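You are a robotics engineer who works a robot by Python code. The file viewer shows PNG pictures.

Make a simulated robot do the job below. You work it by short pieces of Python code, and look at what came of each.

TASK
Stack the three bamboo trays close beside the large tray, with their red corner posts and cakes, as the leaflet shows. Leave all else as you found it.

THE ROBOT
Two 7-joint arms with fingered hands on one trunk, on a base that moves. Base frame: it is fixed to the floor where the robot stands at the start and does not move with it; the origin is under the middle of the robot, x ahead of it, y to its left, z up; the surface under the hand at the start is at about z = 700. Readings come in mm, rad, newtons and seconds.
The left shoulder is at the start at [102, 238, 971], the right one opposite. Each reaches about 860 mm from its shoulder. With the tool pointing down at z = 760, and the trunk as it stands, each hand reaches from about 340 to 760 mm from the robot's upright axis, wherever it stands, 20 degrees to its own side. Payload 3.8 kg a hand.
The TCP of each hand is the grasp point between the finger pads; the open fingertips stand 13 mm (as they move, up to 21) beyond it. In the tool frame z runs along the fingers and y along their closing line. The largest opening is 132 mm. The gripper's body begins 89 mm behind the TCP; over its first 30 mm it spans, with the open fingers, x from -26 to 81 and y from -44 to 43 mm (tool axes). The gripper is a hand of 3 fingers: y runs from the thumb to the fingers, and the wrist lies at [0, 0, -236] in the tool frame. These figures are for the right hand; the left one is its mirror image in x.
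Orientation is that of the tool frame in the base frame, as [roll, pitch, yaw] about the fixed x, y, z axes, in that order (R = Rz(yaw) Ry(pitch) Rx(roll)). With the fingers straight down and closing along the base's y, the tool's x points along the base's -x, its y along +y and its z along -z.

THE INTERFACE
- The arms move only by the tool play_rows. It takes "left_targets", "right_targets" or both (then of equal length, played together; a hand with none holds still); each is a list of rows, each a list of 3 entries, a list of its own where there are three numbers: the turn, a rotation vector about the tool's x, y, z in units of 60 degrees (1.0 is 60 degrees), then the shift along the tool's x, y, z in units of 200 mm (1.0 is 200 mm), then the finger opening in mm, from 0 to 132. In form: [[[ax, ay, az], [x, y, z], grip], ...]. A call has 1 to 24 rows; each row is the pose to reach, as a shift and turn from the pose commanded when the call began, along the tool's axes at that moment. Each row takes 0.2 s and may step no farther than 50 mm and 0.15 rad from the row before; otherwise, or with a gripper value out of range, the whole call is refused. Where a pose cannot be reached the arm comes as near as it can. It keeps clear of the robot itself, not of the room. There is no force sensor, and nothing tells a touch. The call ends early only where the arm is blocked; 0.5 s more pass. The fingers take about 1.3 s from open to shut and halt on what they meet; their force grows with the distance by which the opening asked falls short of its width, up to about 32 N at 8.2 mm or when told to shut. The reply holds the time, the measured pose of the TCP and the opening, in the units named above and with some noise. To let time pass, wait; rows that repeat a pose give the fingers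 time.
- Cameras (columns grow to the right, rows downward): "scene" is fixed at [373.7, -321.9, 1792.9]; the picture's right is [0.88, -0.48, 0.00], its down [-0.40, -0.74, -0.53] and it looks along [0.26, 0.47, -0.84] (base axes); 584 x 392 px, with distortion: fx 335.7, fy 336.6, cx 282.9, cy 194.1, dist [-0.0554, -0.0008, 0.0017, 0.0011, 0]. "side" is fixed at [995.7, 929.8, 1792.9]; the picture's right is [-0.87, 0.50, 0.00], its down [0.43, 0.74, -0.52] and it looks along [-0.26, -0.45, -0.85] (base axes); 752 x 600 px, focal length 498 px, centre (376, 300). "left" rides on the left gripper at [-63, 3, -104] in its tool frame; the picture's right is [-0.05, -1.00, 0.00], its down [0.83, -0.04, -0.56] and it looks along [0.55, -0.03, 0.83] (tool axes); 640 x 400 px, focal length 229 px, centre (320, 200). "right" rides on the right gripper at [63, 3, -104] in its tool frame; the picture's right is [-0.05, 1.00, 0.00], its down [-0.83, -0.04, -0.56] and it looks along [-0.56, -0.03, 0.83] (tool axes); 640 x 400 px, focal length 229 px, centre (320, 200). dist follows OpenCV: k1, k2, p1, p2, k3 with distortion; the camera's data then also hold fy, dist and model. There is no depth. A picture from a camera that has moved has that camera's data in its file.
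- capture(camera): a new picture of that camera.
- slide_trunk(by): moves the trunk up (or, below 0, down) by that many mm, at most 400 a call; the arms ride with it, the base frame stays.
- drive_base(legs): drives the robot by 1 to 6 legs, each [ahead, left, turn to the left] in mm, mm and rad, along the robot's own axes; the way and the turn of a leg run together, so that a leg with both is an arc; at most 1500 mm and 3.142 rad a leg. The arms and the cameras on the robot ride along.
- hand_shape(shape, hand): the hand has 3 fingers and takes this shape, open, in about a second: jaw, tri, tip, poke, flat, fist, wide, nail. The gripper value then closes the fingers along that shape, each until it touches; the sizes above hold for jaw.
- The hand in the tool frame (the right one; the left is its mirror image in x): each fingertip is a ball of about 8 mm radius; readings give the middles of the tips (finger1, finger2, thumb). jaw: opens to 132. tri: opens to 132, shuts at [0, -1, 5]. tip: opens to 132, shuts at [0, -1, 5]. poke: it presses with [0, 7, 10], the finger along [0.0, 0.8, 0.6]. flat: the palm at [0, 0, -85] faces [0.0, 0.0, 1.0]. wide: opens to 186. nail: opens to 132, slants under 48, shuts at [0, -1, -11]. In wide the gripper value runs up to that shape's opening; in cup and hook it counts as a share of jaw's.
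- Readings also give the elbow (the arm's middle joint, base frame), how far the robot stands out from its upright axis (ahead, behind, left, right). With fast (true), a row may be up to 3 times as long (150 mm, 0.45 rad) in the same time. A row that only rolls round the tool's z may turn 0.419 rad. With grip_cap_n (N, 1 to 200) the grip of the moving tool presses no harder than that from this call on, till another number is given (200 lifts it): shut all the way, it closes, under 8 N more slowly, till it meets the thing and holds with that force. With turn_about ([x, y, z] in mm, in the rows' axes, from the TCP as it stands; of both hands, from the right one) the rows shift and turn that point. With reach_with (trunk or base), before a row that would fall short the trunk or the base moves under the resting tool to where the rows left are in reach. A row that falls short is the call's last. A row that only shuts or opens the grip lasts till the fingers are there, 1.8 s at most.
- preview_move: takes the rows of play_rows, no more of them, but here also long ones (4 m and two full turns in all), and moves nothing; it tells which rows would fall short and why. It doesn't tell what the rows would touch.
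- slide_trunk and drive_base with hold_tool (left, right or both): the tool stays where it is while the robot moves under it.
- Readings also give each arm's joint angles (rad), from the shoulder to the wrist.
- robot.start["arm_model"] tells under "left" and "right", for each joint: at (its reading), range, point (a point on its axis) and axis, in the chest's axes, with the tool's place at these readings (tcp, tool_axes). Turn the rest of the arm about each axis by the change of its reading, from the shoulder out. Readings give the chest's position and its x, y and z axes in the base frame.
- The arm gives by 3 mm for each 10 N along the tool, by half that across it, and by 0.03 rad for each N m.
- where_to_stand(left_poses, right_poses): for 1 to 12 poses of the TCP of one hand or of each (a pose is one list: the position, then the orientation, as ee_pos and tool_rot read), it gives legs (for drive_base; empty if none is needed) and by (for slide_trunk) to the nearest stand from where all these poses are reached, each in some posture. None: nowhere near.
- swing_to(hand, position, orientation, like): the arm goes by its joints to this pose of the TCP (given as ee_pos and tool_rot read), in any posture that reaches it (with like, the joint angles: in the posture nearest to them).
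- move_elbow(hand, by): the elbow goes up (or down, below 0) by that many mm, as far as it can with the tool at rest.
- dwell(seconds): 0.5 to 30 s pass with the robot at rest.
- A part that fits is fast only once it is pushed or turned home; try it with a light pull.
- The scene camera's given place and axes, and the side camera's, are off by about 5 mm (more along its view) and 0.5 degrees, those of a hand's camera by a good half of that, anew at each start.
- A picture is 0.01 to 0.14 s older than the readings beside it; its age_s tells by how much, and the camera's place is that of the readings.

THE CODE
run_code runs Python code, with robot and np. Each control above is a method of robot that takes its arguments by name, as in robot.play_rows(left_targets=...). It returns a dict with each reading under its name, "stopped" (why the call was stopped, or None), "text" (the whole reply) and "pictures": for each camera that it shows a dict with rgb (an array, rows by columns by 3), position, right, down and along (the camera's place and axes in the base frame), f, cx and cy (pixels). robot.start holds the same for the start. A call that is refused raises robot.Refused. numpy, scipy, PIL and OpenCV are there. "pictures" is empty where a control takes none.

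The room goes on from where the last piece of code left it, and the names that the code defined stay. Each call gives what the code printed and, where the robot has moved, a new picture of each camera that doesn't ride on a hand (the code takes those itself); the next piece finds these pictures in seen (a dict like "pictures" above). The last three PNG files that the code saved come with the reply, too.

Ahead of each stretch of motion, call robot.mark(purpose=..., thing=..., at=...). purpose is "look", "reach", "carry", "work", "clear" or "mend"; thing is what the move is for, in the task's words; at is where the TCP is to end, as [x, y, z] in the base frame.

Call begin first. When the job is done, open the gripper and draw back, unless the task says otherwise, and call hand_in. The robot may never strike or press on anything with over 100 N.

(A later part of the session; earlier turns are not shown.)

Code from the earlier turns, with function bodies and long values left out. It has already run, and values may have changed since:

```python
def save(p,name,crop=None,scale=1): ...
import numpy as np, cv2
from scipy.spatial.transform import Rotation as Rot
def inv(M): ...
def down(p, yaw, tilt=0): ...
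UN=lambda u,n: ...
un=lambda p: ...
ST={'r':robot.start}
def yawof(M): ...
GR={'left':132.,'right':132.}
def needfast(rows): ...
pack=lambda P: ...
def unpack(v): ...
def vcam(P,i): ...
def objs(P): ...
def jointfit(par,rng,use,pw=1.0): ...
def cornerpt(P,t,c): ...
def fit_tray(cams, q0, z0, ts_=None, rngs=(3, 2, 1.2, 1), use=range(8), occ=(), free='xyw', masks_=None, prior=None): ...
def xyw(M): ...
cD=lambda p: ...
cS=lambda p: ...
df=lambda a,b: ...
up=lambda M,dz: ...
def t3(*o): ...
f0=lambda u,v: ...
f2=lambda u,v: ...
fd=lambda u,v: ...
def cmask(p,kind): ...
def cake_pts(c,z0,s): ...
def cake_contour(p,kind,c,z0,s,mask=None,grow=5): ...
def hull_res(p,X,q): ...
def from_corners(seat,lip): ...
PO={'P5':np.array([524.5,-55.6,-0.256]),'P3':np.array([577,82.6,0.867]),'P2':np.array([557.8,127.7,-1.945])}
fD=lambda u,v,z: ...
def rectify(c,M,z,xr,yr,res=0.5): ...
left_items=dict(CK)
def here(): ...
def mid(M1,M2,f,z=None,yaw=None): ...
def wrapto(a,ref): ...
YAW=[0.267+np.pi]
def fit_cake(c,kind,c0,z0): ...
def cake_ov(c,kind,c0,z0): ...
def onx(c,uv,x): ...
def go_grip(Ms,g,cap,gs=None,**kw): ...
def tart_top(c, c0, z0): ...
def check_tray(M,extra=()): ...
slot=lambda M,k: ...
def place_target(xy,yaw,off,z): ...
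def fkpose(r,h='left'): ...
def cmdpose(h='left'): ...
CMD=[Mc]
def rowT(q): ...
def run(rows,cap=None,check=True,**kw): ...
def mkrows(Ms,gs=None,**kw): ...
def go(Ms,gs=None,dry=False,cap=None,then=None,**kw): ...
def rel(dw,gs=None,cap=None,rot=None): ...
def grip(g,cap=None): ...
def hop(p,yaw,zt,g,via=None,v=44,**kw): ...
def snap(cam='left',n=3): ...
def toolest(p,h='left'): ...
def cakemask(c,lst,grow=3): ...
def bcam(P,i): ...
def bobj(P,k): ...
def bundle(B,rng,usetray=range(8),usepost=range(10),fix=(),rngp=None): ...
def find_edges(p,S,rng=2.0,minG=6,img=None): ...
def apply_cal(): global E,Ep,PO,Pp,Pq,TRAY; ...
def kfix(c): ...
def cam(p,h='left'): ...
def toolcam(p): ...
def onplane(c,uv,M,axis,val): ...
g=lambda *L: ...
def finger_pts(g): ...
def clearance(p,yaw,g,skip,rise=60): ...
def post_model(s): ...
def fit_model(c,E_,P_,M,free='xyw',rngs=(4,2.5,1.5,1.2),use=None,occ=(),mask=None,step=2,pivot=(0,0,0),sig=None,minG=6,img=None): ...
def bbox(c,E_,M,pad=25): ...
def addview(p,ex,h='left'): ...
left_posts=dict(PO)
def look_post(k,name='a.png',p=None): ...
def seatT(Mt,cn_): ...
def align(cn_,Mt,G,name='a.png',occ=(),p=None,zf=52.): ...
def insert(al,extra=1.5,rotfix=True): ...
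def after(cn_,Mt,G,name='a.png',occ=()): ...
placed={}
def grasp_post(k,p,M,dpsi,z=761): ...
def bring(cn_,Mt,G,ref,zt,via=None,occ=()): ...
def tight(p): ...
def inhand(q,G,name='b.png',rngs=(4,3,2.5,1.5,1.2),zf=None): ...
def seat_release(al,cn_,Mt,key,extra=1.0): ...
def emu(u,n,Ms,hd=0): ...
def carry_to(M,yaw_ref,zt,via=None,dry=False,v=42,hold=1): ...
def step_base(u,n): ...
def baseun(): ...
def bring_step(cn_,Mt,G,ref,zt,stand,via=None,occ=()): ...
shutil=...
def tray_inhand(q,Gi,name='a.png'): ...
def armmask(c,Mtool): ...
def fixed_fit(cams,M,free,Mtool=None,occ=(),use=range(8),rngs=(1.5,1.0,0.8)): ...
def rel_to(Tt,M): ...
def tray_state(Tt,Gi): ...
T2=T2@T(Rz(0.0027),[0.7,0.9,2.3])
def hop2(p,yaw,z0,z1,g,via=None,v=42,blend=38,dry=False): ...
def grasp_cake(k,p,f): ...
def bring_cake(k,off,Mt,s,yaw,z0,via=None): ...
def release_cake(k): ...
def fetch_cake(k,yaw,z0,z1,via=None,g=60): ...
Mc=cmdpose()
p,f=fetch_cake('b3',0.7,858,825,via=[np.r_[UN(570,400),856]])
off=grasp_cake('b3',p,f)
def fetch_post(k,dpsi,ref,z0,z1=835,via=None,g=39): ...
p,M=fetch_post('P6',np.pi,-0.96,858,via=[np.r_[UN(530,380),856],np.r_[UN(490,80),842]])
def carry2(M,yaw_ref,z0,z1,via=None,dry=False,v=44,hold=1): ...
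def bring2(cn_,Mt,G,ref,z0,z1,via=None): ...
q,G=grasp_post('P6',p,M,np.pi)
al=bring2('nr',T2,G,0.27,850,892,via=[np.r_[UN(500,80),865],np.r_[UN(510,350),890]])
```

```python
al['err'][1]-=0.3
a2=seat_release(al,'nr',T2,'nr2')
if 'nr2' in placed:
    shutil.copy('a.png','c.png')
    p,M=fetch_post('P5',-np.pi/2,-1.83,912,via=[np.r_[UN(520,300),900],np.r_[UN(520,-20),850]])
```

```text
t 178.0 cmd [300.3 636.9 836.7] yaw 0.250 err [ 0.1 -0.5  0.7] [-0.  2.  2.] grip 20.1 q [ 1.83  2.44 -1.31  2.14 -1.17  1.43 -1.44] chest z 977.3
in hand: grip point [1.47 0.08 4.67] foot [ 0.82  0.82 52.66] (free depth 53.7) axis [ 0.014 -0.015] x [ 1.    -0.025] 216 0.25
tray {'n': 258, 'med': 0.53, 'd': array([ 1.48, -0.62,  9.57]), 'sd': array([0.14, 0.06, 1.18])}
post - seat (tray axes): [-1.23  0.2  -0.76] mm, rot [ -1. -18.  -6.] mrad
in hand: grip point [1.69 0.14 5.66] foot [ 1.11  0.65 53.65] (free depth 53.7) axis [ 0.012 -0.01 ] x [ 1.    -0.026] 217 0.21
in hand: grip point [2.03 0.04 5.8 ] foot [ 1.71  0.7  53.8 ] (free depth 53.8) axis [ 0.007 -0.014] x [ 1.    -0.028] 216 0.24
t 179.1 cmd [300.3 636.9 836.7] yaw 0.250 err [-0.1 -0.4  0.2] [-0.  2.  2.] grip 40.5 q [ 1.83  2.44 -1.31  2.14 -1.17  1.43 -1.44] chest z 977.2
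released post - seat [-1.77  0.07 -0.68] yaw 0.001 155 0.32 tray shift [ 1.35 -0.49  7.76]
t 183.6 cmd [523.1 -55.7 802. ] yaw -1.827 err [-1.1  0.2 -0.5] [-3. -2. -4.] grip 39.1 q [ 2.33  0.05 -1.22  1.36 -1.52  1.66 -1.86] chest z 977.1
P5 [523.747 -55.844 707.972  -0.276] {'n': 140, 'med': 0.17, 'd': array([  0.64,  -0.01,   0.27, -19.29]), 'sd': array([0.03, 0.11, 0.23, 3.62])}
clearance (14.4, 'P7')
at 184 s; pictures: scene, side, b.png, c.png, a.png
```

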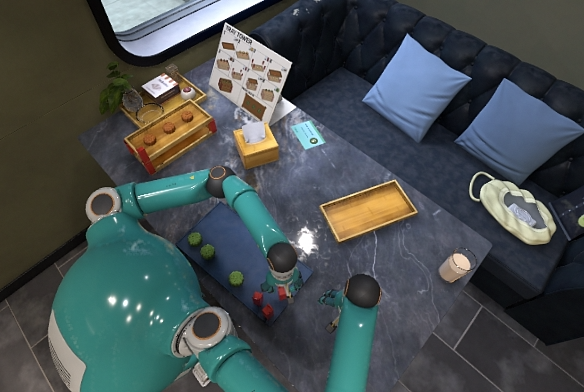

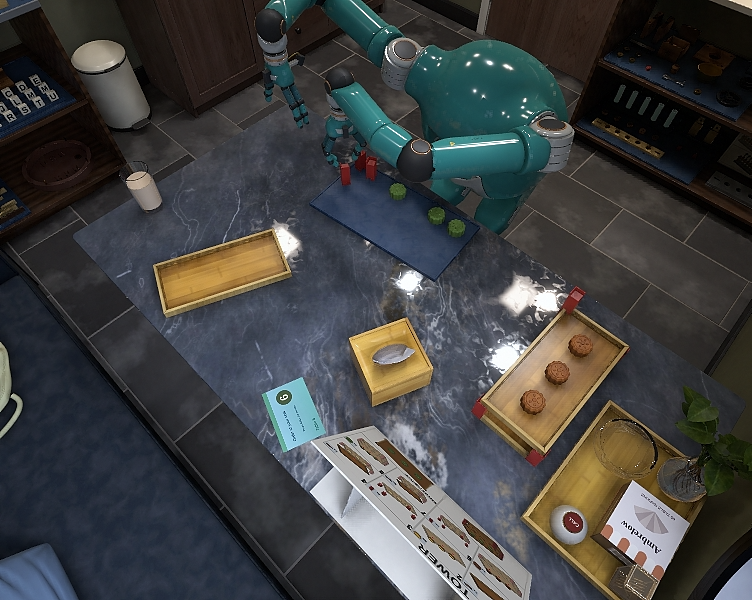

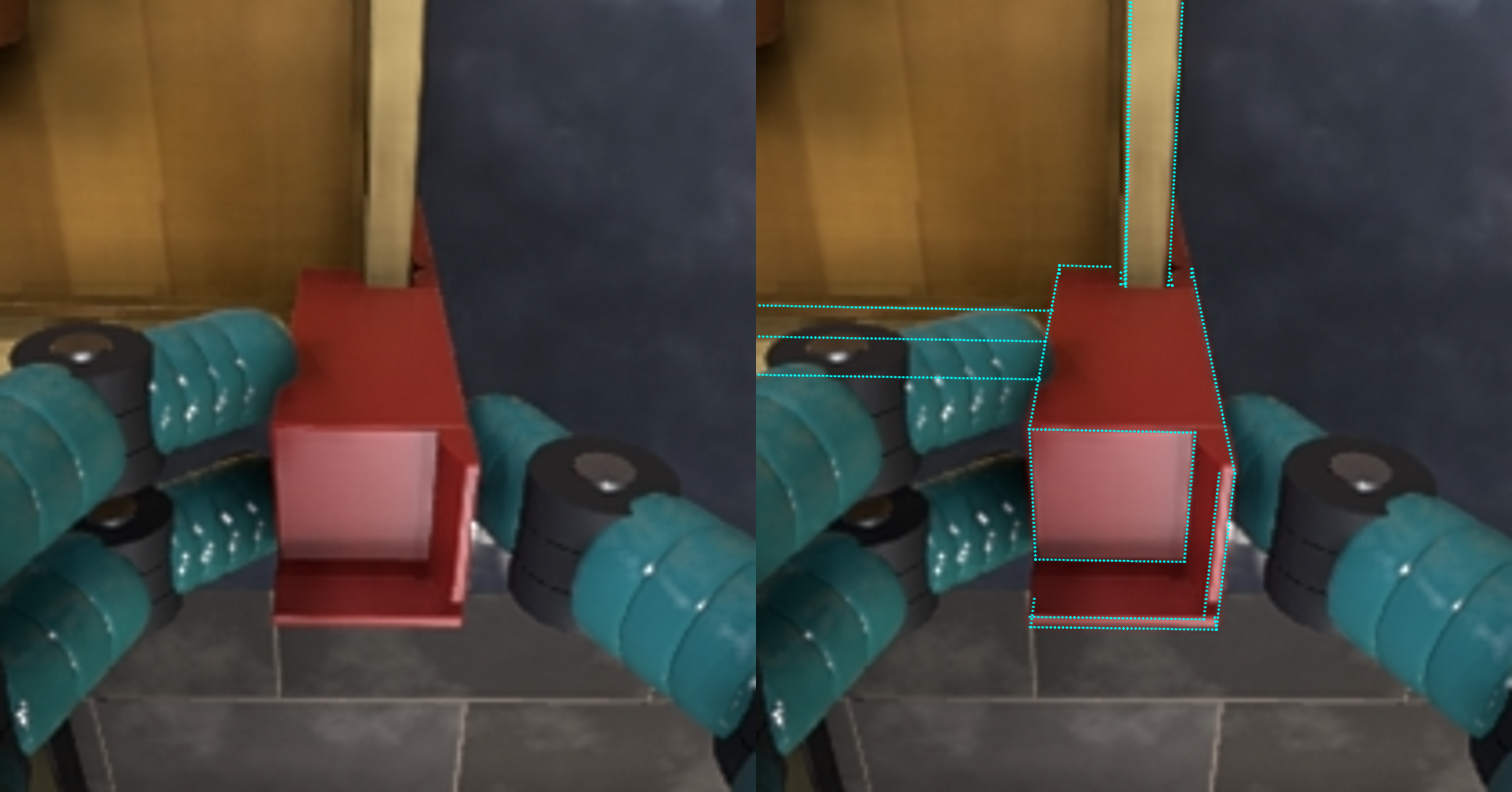

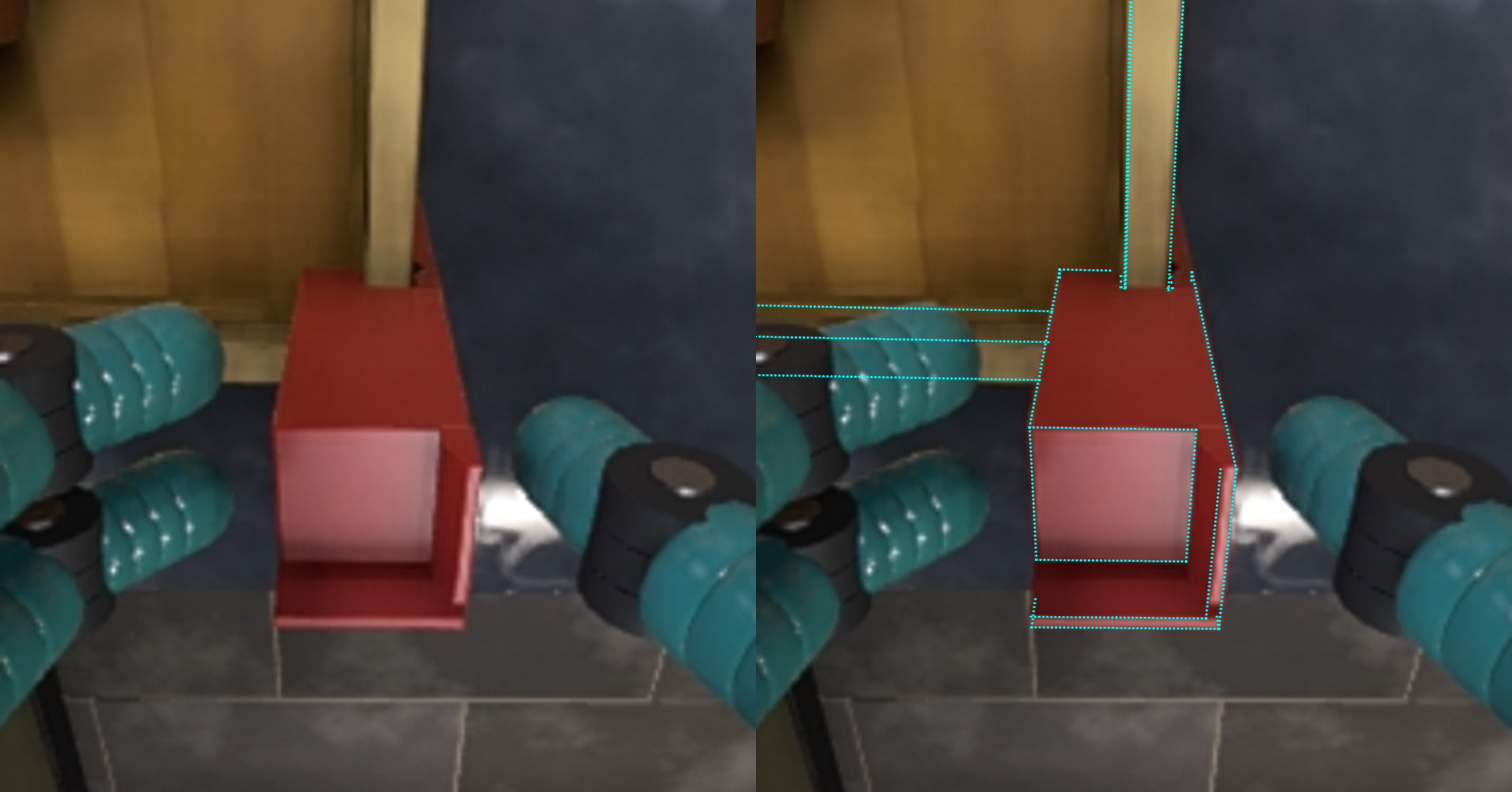

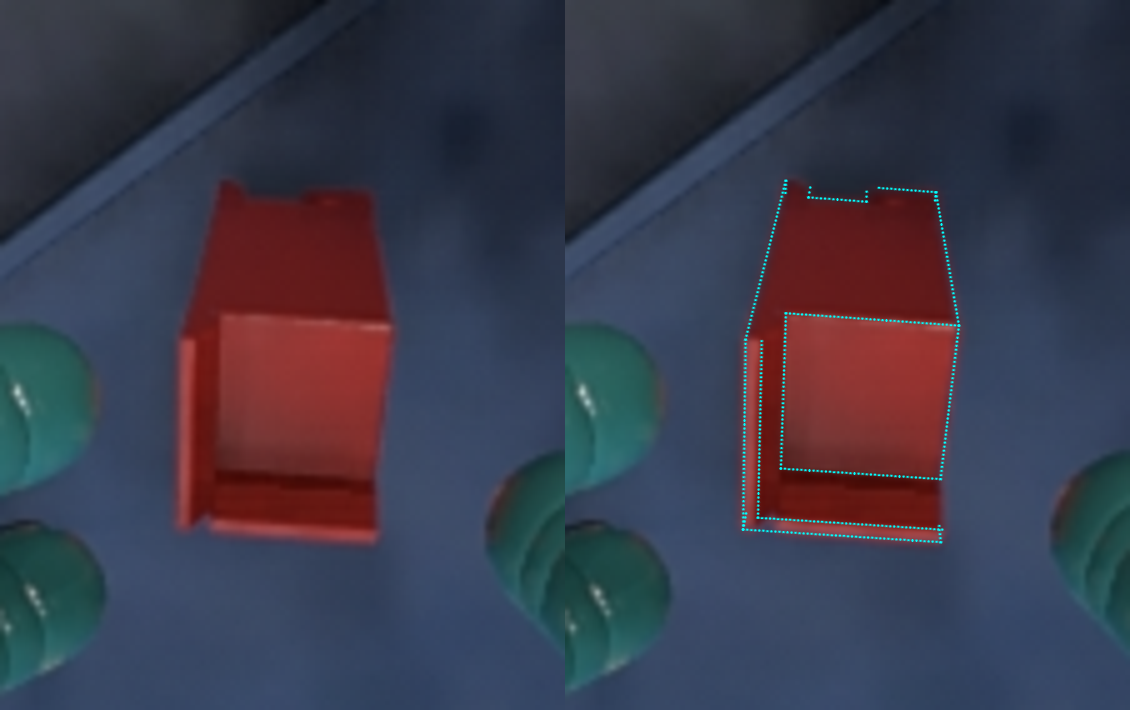

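```python
q,G=grasp_post('P5',p,M,-np.pi/2)
al=bring2('nl',T2,G,0.27,850,915,via=[np.r_[UN(540,100),870],np.r_[UN(560,520),922]])
```

```text
t 185.7 cmd [524.6 -56.  761. ] yaw -1.846 err [-1.  -0.1 -0.7] [-1. -0.  2.] grip 22.1 q [ 2.26  0.04 -1.28  1.36 -1.57  1.6  -1.87] chest z 977.0
in hand: grip point [-0.07  0.09  2.72] foot [ 0.51 -0.13 50.71] (free depth 50.7) axis [-0.012  0.005] x [-0.017  1.   ] 214 0.19
foot depth: picture 50.7, readings 53.0
in hand: grip point [0.56 0.06 4.27] foot [ 1.14 -0.15 52.26] (free depth 50.7) axis [-0.012  0.005] x [-0.017  1.   ] 215 0.19
t 190.7 cmd [260.4 777.6 852.7] yaw 0.289 err [ 0.3  0.5 -0.4] [-3. -2. -2.] grip 22.0 q [ 1.9   2.37 -1.45  1.62 -1.22  1.53 -1.85] chest z 977.6
in hand: grip point [-0.1   0.24  3.77] foot [ 0.57 -0.45 51.76] (free depth 50.5) axis [-0.014  0.014] x [-0.015  1.   ] 198 0.17
tray {'n': 266, 'med': 0.25, 'd': array([-0.69,  0.01,  0.25]), 'sd': array([0.07, 0.05, 0.88])}
post - seat (tray axes): [ 1.46 -0.16 15.35] mm, rot [-14.  -0.  -0.] mrad
at 191 s; pictures: scene, side, b.png, a.png
```

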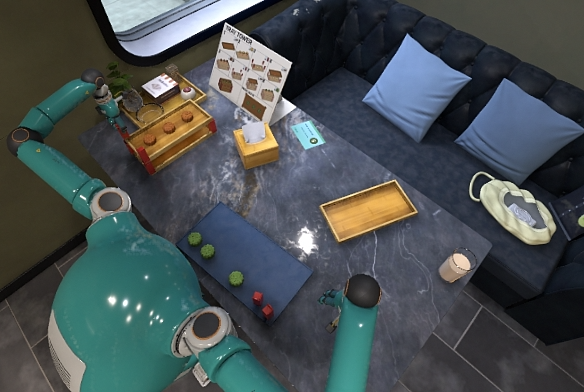

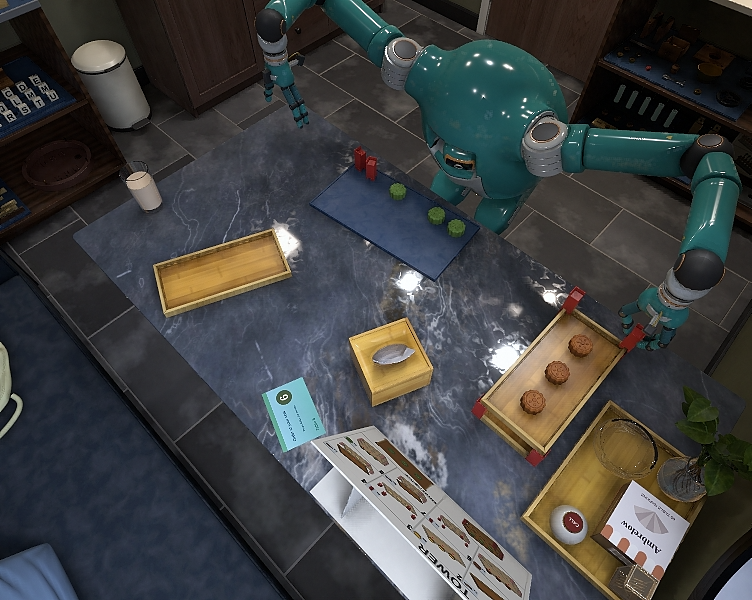

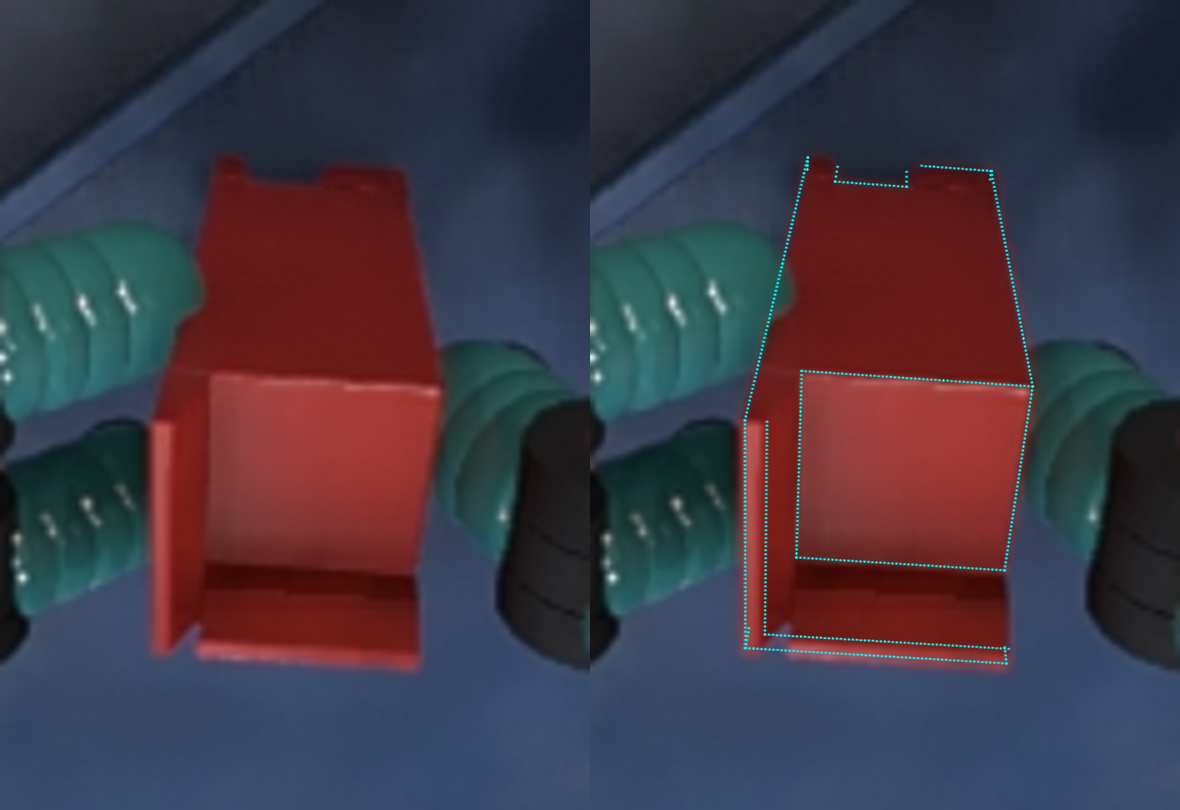

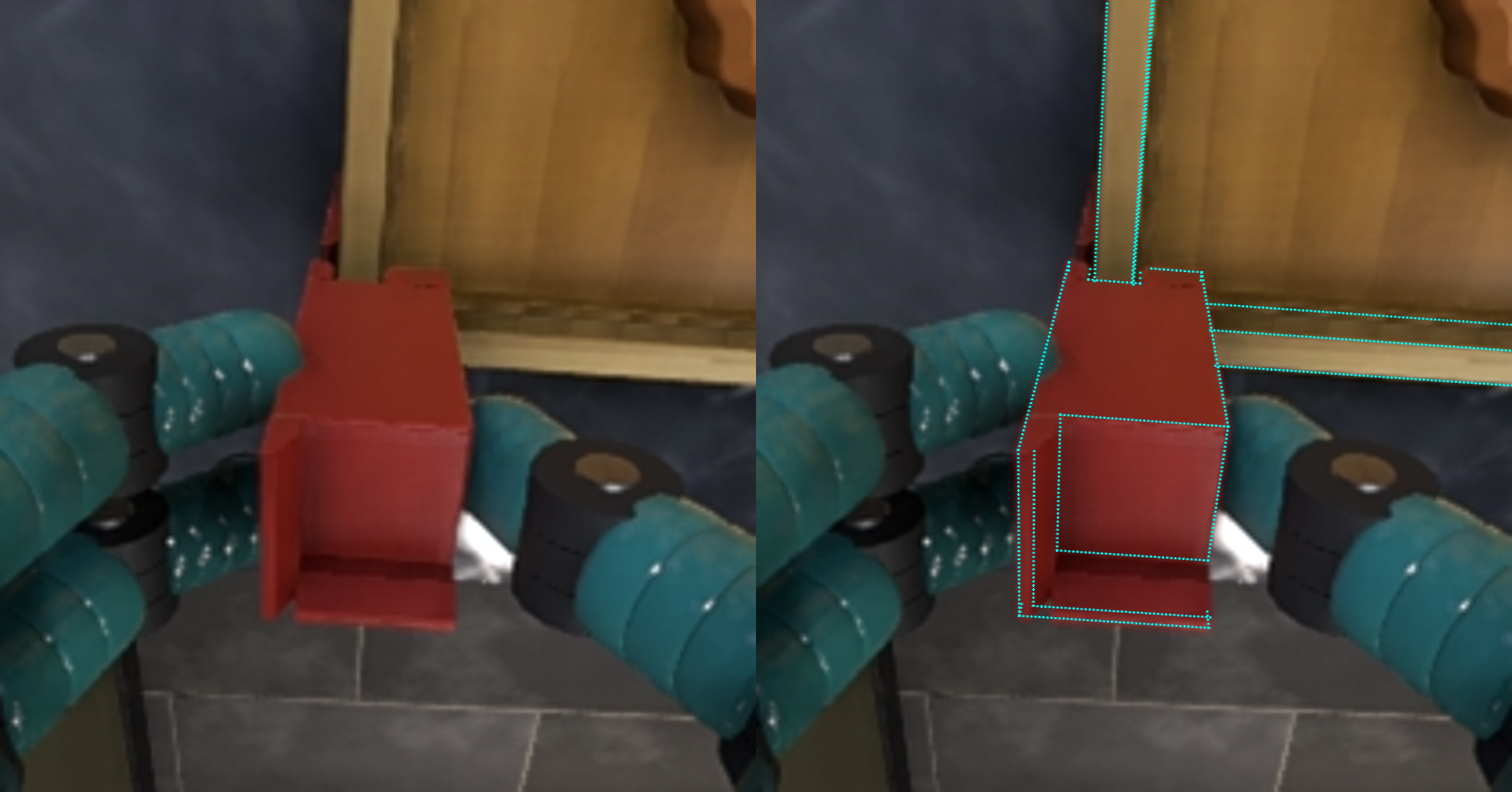

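```python
al['err'][0]*=0.85
a2=seat_release(al,'nl',T2,'nl2')
if 'nl2' in placed:
    shutil.copy('a.png','c.png')
    p,M=fetch_post('P7',np.pi,0.72,912,via=[np.r_[UN(550,520),908],np.r_[UN(500,50),850]])
```

```text
t 192.0 cmd [259.  777.6 836.3] yaw 0.290 err [0.2 0.  0.1] [-1. -2. -2.] grip 22.0 q [ 1.9   2.38 -1.5   1.64 -1.22  1.48 -1.86] chest z 977.6
in hand: grip point [-0.04  0.24  3.77] foot [ 0.62 -0.48 51.76] (free depth 50.6) axis [-0.014  0.015] x [-0.014  1.   ] 202 0.21
tray {'n': 276, 'med': 0.27, 'd': array([ 0.19,  0.24, -0.54]), 'sd': array([0.07, 0.05, 0.83])}
post - seat (tray axes): [-0.88 -0.26 -0.64] mm, rot [-13.  -1.   1.] mrad
in hand: grip point [-0.62  0.26  2.49] foot [ 0.05 -0.42 50.48] (free depth 50.5) axis [-0.014  0.014] x [-0.015  1.   ] 198 0.17
in hand: grip point [-0.54  0.26  2.55] foot [ 0.13 -0.45 50.54] (free depth 50.5) axis [-0.014  0.015] x [-0.015  1.   ] 201 0.21
t 193.3 cmd [259.  777.6 836.3] yaw 0.290 err [ 0.2  0.  -0.1] [-2. -1. -2.] grip 42.0 q [ 1.9   2.38 -1.5   1.64 -1.22  1.48 -1.86] chest z 977.6
released post - seat [-0.46  0.07  0.04] yaw 0.007 156 0.28 tray shift [ 0.21  0.06 -0.97]
t 198.5 cmd [446.7 -34.4 802. ] yaw 0.721 err [-0.9 -0.8 -0.9] [ 0. -3.  1.] grip 39.4 q [ 2.42  0.15 -1.3   1.7  -1.4   1.53  0.95] chest z 976.9
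P7 [447.03  -34.531 708.549  -2.424] {'n': 141, 'med': 0.22, 'd': array([-0.23,  0.31,  0.85, -2.86]), 'sd': array([0.13, 0.04, 0.26, 4.01])}
clearance (0.9, 'P8')
at 199 s; pictures: scene, side, b.png, c.png, a.png
```

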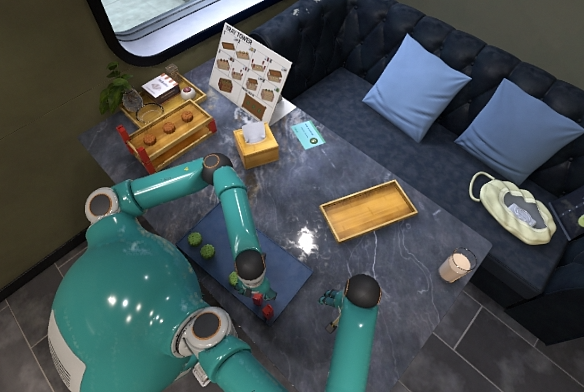

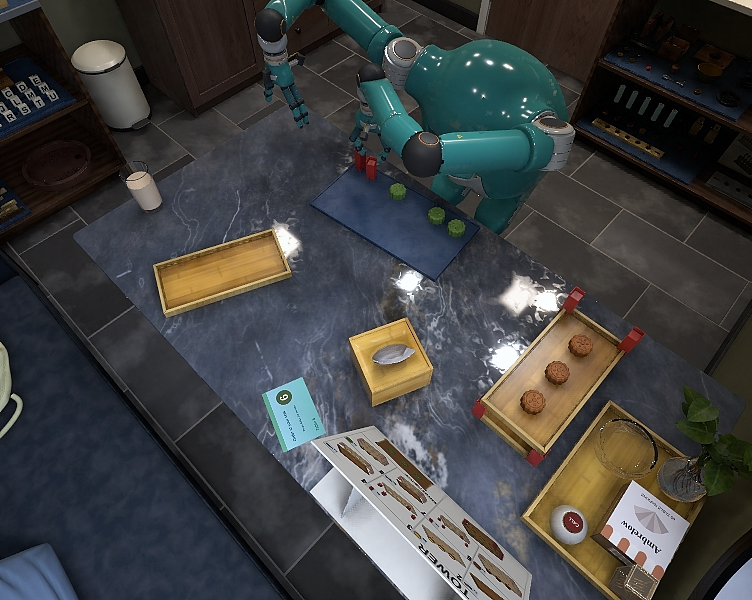

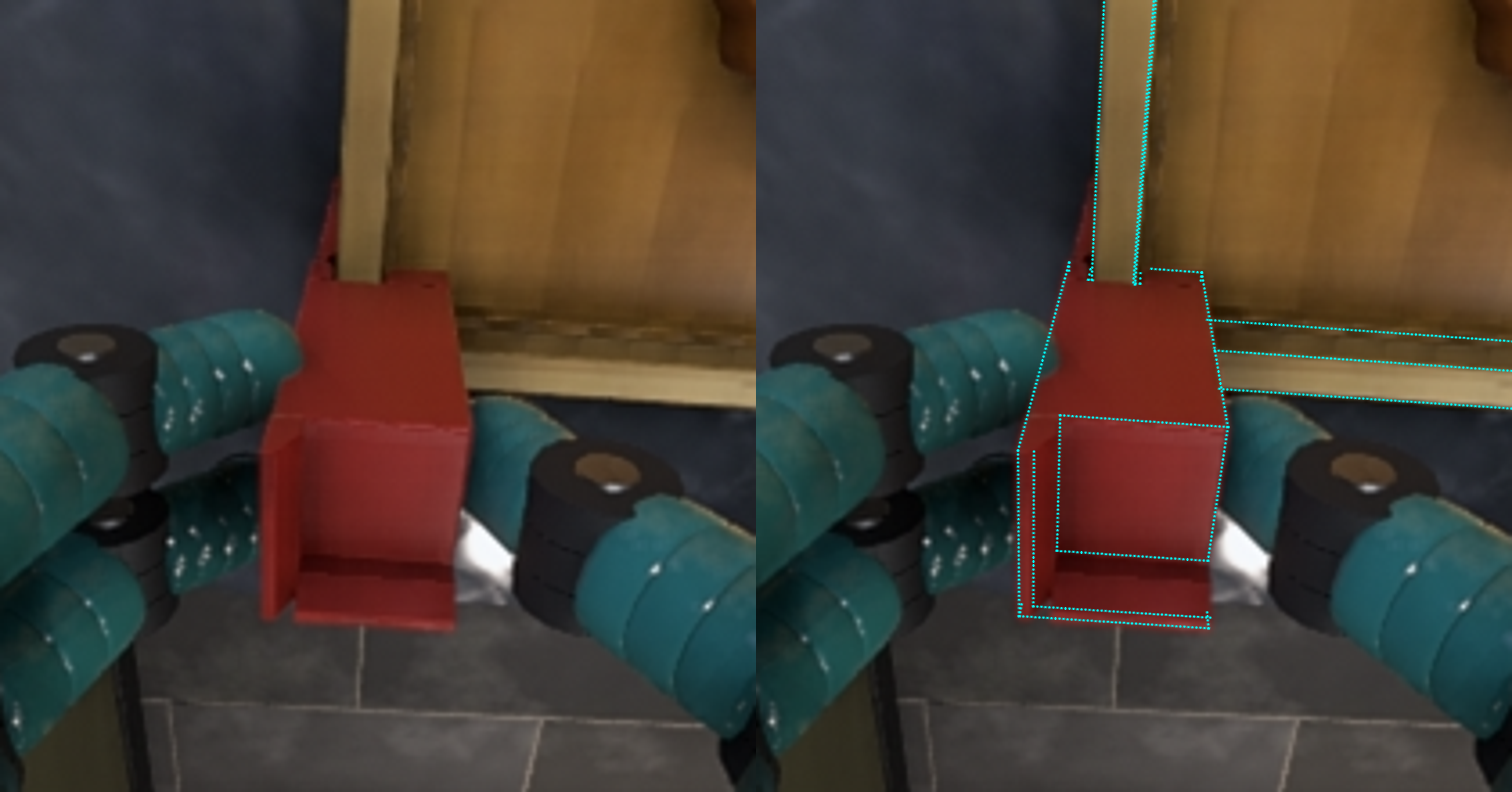

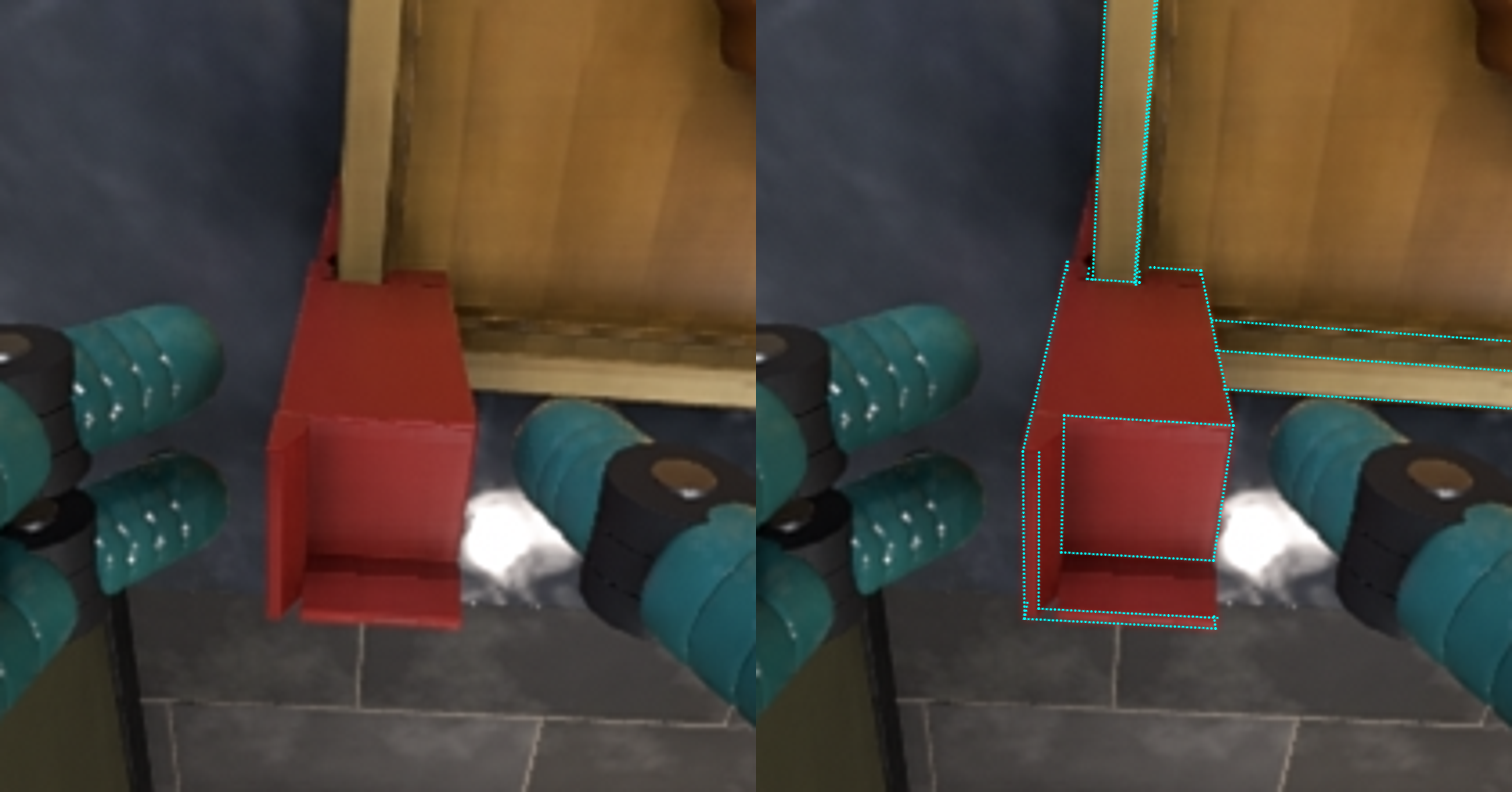

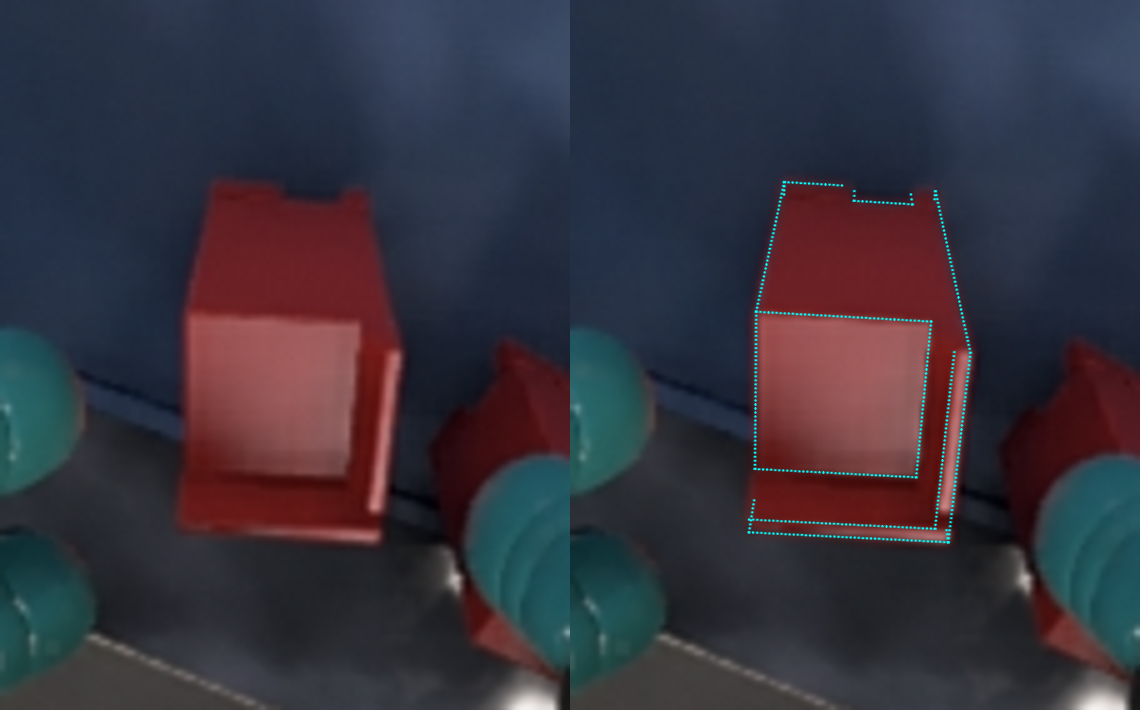

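```python
print(left_posts, left_items)
print(here(), YAW, GR, baseun())
```

```text
{'P7': array([446.654, -34.449,  -2.421]), 'P8': array([454.978, -86.104,  -1.302])} {'g1': array([345.924, 263.382]), 'g2': array([368.291, 197.816]), 'g3': array([413.73 ,  63.491])}
[[ -0.751  -0.661   0.003 445.8  ]
 [ -0.661   0.751   0.    -35.2  ]
 [ -0.002  -0.002  -1.    801.1  ]
 [  0.      0.      0.      1.   ]] [np.float64(0.7208244336391898)] {'left': 39.0, 'right': 132.0} [145.096  36.989]
at 199 s; pictures: none, as the robot has not moved
```

```python
for k in ['P7','P8']:
    for dpsi in [0,np.pi/2,np.pi,-np.pi/2]:
        y=wrapto(left_posts[k][2]+dpsi,0.72)
        print(k,round(dpsi,2),round(y,2),[ (g,clearance(np.r_[left_posts[k][:2],761],y,g,k)) for g in (33,35,39)])
print(finger_pts(39).round(1))
print(ST['r']['text'])
p=snap(); save(p['rgb'],'a.png') if 'rgb' in p else print(p.keys())
```

```text
P7 0 -2.42 [(33, (-7.6, 'P8')), (35, (-8.1, 'P8')), (39, (-8.9, 'P8'))]
P7 1.57 -0.85 [(33, (16.9, 'P8')), (35, (16.9, 'P8')), (39, (17.1, 'P8'))]
P7 3.14 0.72 [(33, (1.6, 'P8')), (35, (1.3, 'P8')), (39, (0.8, 'P8'))]
P7 -1.57 2.29 [(33, (5.1, 'P8')), (35, (5.2, 'P8')), (39, (5.5, 'P8'))]
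P8 0 -1.3 [(33, (23.4, 'P7')), (35, (23.9, 'P7')), (39, (24.7, 'P7'))]
P8 1.57 0.27 [(33, (-5.1, 'P7')), (35, (-5.7, 'P7')), (39, (-7.0, 'P7'))]
P8 3.14 1.84 [(33, (25.5, 'P7')), (35, (26.2, 'P7')), (39, (27.7, 'P7'))]
P8 -1.57 3.41 [(33, (-8.3, 'P7')), (35, (-8.7, 'P7')), (39, (-9.3, 'P7'))]
[[-12.   27.5   5.    8.5]
 [-12.   29.5   0.4   9. ]
 [-12.   31.5  -4.2   9.5]
 [-12.   33.6  -8.8  10. ]
 [-12.   35.6 -13.4  10.5]
 [-12.   37.6 -18.   11. ]
 [-12.   37.6 -18.   11. ]
 [-12.   39.7 -24.6  11.5]
 [-12.   41.7 -31.2  12. ]
 [-12.   43.8 -37.8  12.5]
 [-12.   45.8 -44.4  13. ]
 [-12.   47.9 -51.   13.5]
 [-12.   47.9 -51.   13.5]
 [-12.   44.7 -59.8  13.8]
 [-12.   41.5 -68.6  14.1]
 [-12.   38.4 -77.4  14.4]
 [-12.   35.2 -86.2  14.7]
 [-12.   32.  -95.   15. ]
 [ 12.   27.5   5.    8.5]
 [ 12.   29.5   0.4   9. ]
 [ 12.   31.5  -4.2   9.5]
 [ 12.   33.6  -8.8  10. ]
 [ 12.   35.6 -13.4  10.5]
 [ 12.   37.6 -18.   11. ]
 [ 12.   37.6 -18.   11. ]
 [ 12.   39.7 -24.6  11.5]
 [ 12.   41.7 -31.2  12. ]
 [ 12.   43.8 -37.8  12.5]
 [ 12.   45.8 -44.4  13. ]
 [ 12.   47.9 -51.   13.5]
 [ 12.   47.9 -51.   13.5]
 [ 12.   44.7 -59.8  13.8]
 [ 12.   41.5 -68.6  14.1]
 [ 12.   38.4 -77.4  14.4]
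 [ 12.   35.2 -86.2  14.7]
 [ 12.   32.  -95.   15. ]
 [  0.  -27.5   4.    8.5]
 [  0.  -29.2  -0.4   9. ]
 [  0.  -30.9  -4.8   9.5]
 [  0.  -32.7  -9.2  10. ]
 [  0.  -34.4 -13.6  10.5]
 [  0.  -36.1 -18.   11. ]
 [  0.  -36.1 -18.   11. ]
 [  0.  -38.7 -24.4  11.5]
 [  0.  -41.3 -30.8  12. ]
 [  0.  -44.  -37.2  12.5]
 [  0.  -46.6 -43.6  13. ]
 [  0.  -49.2 -50.   13.5]
 [  0.  -49.2 -50.   13.5]
 [  0.  -46.2 -58.4  13.8]
 [  0.  -43.1 -66.8  14.1]
 [  0.  -40.1 -75.2  14.4]
 [  0.  -37.  -83.6  14.7]
 [  0.  -34.  -92.   15. ]]
time: 198.5
left_ee_pos: [445.8, -35.2, 801.1]
left_tool_rot: [-3.14, 0.002, -2.42]
left_grip_width: 39.4
left_shape: wide
left_fingertips: [[-11.2, 28.0, 4.3], [11.9, 28.1, 5.1], [0.0, -27.7, 4.0]]
left_joint angles: [2.416, 0.147, -1.302, 1.698, -1.398, 1.534, 0.951]
left_elbow: [484.6, 262.2, 1043.6]
right_ee_pos: [612.6, -228.2, 885.7]
right_tool_rot: [3.141, -0.001, -2.869]
right_grip_width: 132.0
right_shape: jaw
right_fingertips: [[11.3, 73.6, 5.1], [-12.1, 74.4, 5.5], [0.2, -75.4, 3.8]]
right_joint angles: [2.039, 2.105, -1.173, 2.1, -1.175, 1.688, 2.096]
right_elbow: [388.7, -418.4, 1074.3]
left joints allow a turn about the tool's z of: [3.84, -2.094]
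trunk travel left (down, up): [-273.0, 208.0]
robot x, y, heading: [129.6, 75.0, 0.273]
stands out: [461.0, 294.0, 312.0, 618.0]
chest position: [190.2, 89.5, 976.9]
chest axes: [[0.7981, 0.222, -0.5602], [-0.268, 0.9634, 0.0], [0.5397, 0.1501, 0.8284]]
at 199 s; pictures: a.png
```

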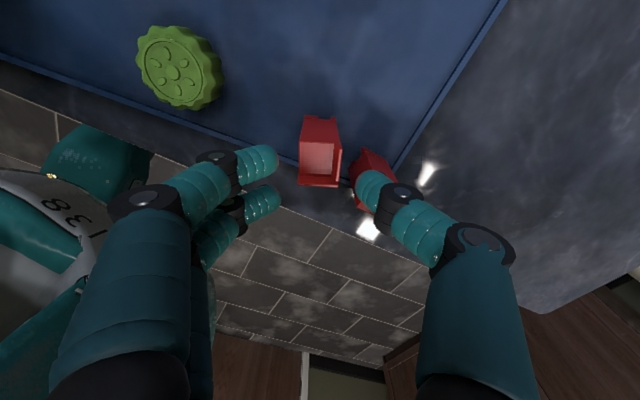

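```python
hop2(np.r_[left_posts['P8'][:2],802],1.84,802,802,39,dry=True)
tgt=seatT(T2,'fr'); print(xyw(tgt), un(tgt[:2,3]))
tgt=seatT(T2,'fl'); print(xyw(tgt), un(tgt[:2,3]))
for u,n in [(172,170),(175,190),(190,190),(190,170),(190,120)]:
    print(u,n,emu(u,n,[down(np.r_[seatT(T2,'fr')[:2,3],z],1.84) for z in (837,925)]+[down(np.r_[seatT(T2,'fl')[:2,3],z],3.41) for z in (837,925)]))
```

```text
10 rows fast False every row is in reach
left fingertips at the last pose, as now bent (base frame): [[425.0, -82.0, 797.0], [431.0, -105.0, 797.0], [482.0, -78.0, 798.0]]
[602.76  721.601 785.406  -1.298] [776.06  530.809]
[563.396 862.402 785.406   0.273] [776.409 677.009]
172 170 [(525, np.float64(0.0), [1.97, 1.37, -1.12, 1.35, -1.49, 1.74, 0.46]), (549, np.float64(0.0), [2.15, 1.33, -1.1, 1.22, -1.49, 1.93, 0.42]), (578, np.float64(0.0), [1.95, 1.45, -1.16, 0.99, -1.52, 1.73, 1.58]), (600, np.float64(0.0), [2.17, 1.38, -1.15, 0.8, -1.62, 1.93, 1.5])]
175 190 [(518, np.float64(0.0), [1.98, 1.35, -1.12, 1.4, -1.48, 1.74, 0.52]), (542, np.float64(0.0), [2.16, 1.31, -1.1, 1.27, -1.47, 1.93, 0.48]), (566, np.float64(0.0), [1.95, 1.46, -1.15, 1.08, -1.5, 1.73, 1.66]), (588, np.float64(0.001), [2.16, 1.4, -1.14, 0.91, -1.58, 1.93, 1.59])]
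190 190 [(504, np.float64(0.0), [1.96, 1.4, -1.11, 1.48, -1.46, 1.73, 0.56]), (529, np.float64(0.0), [2.14, 1.36, -1.08, 1.35, -1.44, 1.93, 0.53]), (553, np.float64(0.0), [1.92, 1.52, -1.14, 1.17, -1.48, 1.72, 1.7]), (576, np.float64(0.0), [2.13, 1.46, -1.12, 1.02, -1.55, 1.93, 1.64])]
190 170 [(508, np.float64(0.0), [1.95, 1.42, -1.11, 1.45, -1.46, 1.73, 0.51]), (533, np.float64(0.0), [2.13, 1.38, -1.08, 1.32, -1.45, 1.93, 0.47]), (562, np.float64(0.0), [1.92, 1.52, -1.14, 1.11, -1.49, 1.72, 1.63]), (585, np.float64(0.001), [2.13, 1.46, -1.12, 0.94, -1.58, 1.93, 1.56])]
190 120 [(523, np.float64(0.0), [1.92, 1.48, -1.1, 1.37, -1.47, 1.73, 0.36]), (547, np.float64(0.001), [2.11, 1.43, -1.07, 1.23, -1.49, 1.94, 0.33]), (588, np.float64(0.0), [1.92, 1.49, -1.14, 0.89, -1.53, 1.73, 1.44]), (609, np.float64(0.0), [2.16, 1.41, -1.13, 0.68, -1.68, 1.93, 1.34])]
at 199 s; pictures: scene, side
```

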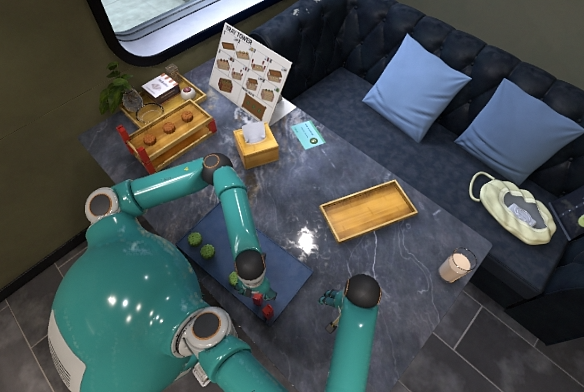

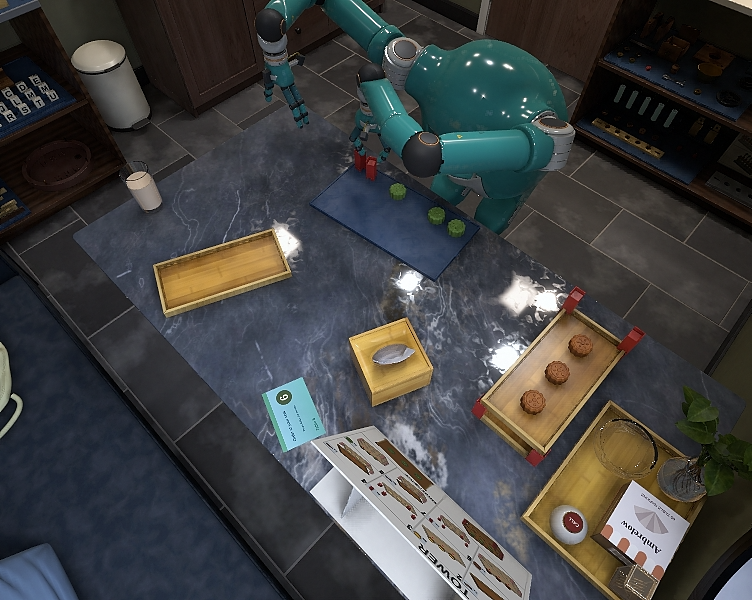

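```python
p,M=fetch_post('P8',np.pi,1.84,802,z1=802)
print(ST['r']['left_joint angles'])
```

```text
t 200.9 cmd [455.  -86.1 802. ] yaw 1.839 err [1.3 0.4 0.8] [-2.  1. -2.] grip 39.4 q [ 2.51  0.01 -1.35  1.46 -1.33  1.48  1.97] chest z 976.9
P8 [454.643 -84.609 708.804  -1.309] {'n': 131, 'med': 0.2, 'd': array([-1.53,  0.07,  1.1 , -6.32]), 'sd': array([0.11, 0.04, 0.23, 4.11])}
clearance (26.5, 'P7')
[2.513, 0.009, -1.349, 1.457, -1.328, 1.482, 1.972]
at 201 s; pictures: scene, side, a.png
```

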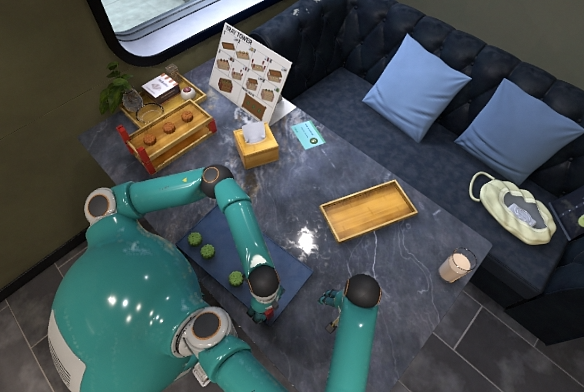

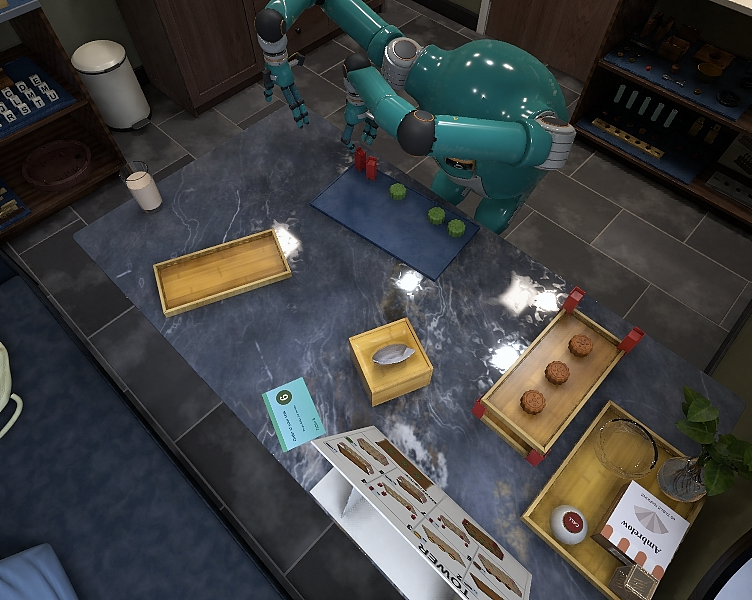

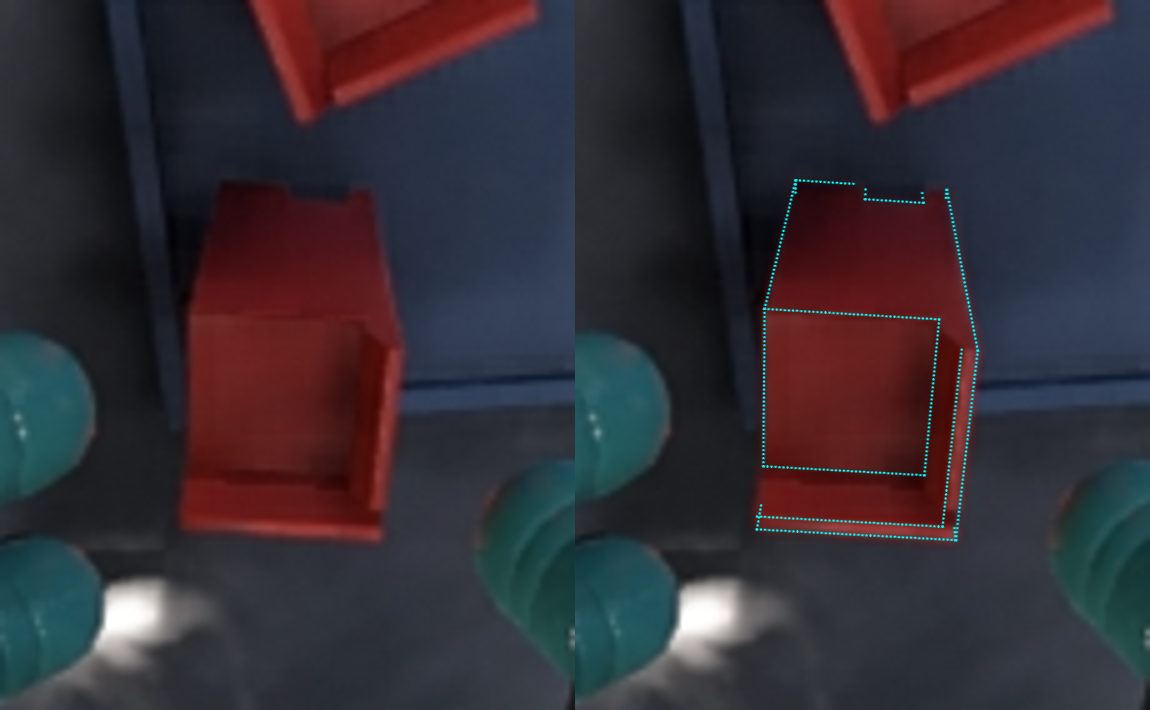

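```python
q,G=grasp_post('P8',p,M,np.pi)
print(G.round(2))
```

```text
t 202.9 cmd [454.  -84.8 761. ] yaw 1.833 err [ 0.2 -1.8  1.4] [-3.  2.  3.] grip 22.4 q [ 2.46 -0.02 -1.41  1.48 -1.38  1.42  1.99] chest z 976.9
in hand: grip point [0.07 0.6  5.55] foot [-0.32 -1.58 53.5 ] (free depth 53.5) axis [0.008 0.045] x [ 1. -0.] 216 0.23
foot depth: picture 53.5, readings 54.2
in hand: grip point [0.37 0.58 6.31] foot [-0.02 -1.6  54.26] (free depth 53.5) axis [0.008 0.045] x [ 1. -0.] 216 0.23
[[ 1.    0.    0.01 -0.02]
 [-0.   -1.    0.05 -1.6 ]
 [ 0.01 -0.05 -1.   54.26]
 [ 0.    0.    0.    1.  ]]
at 203 s; pictures: scene, side, b.png
```

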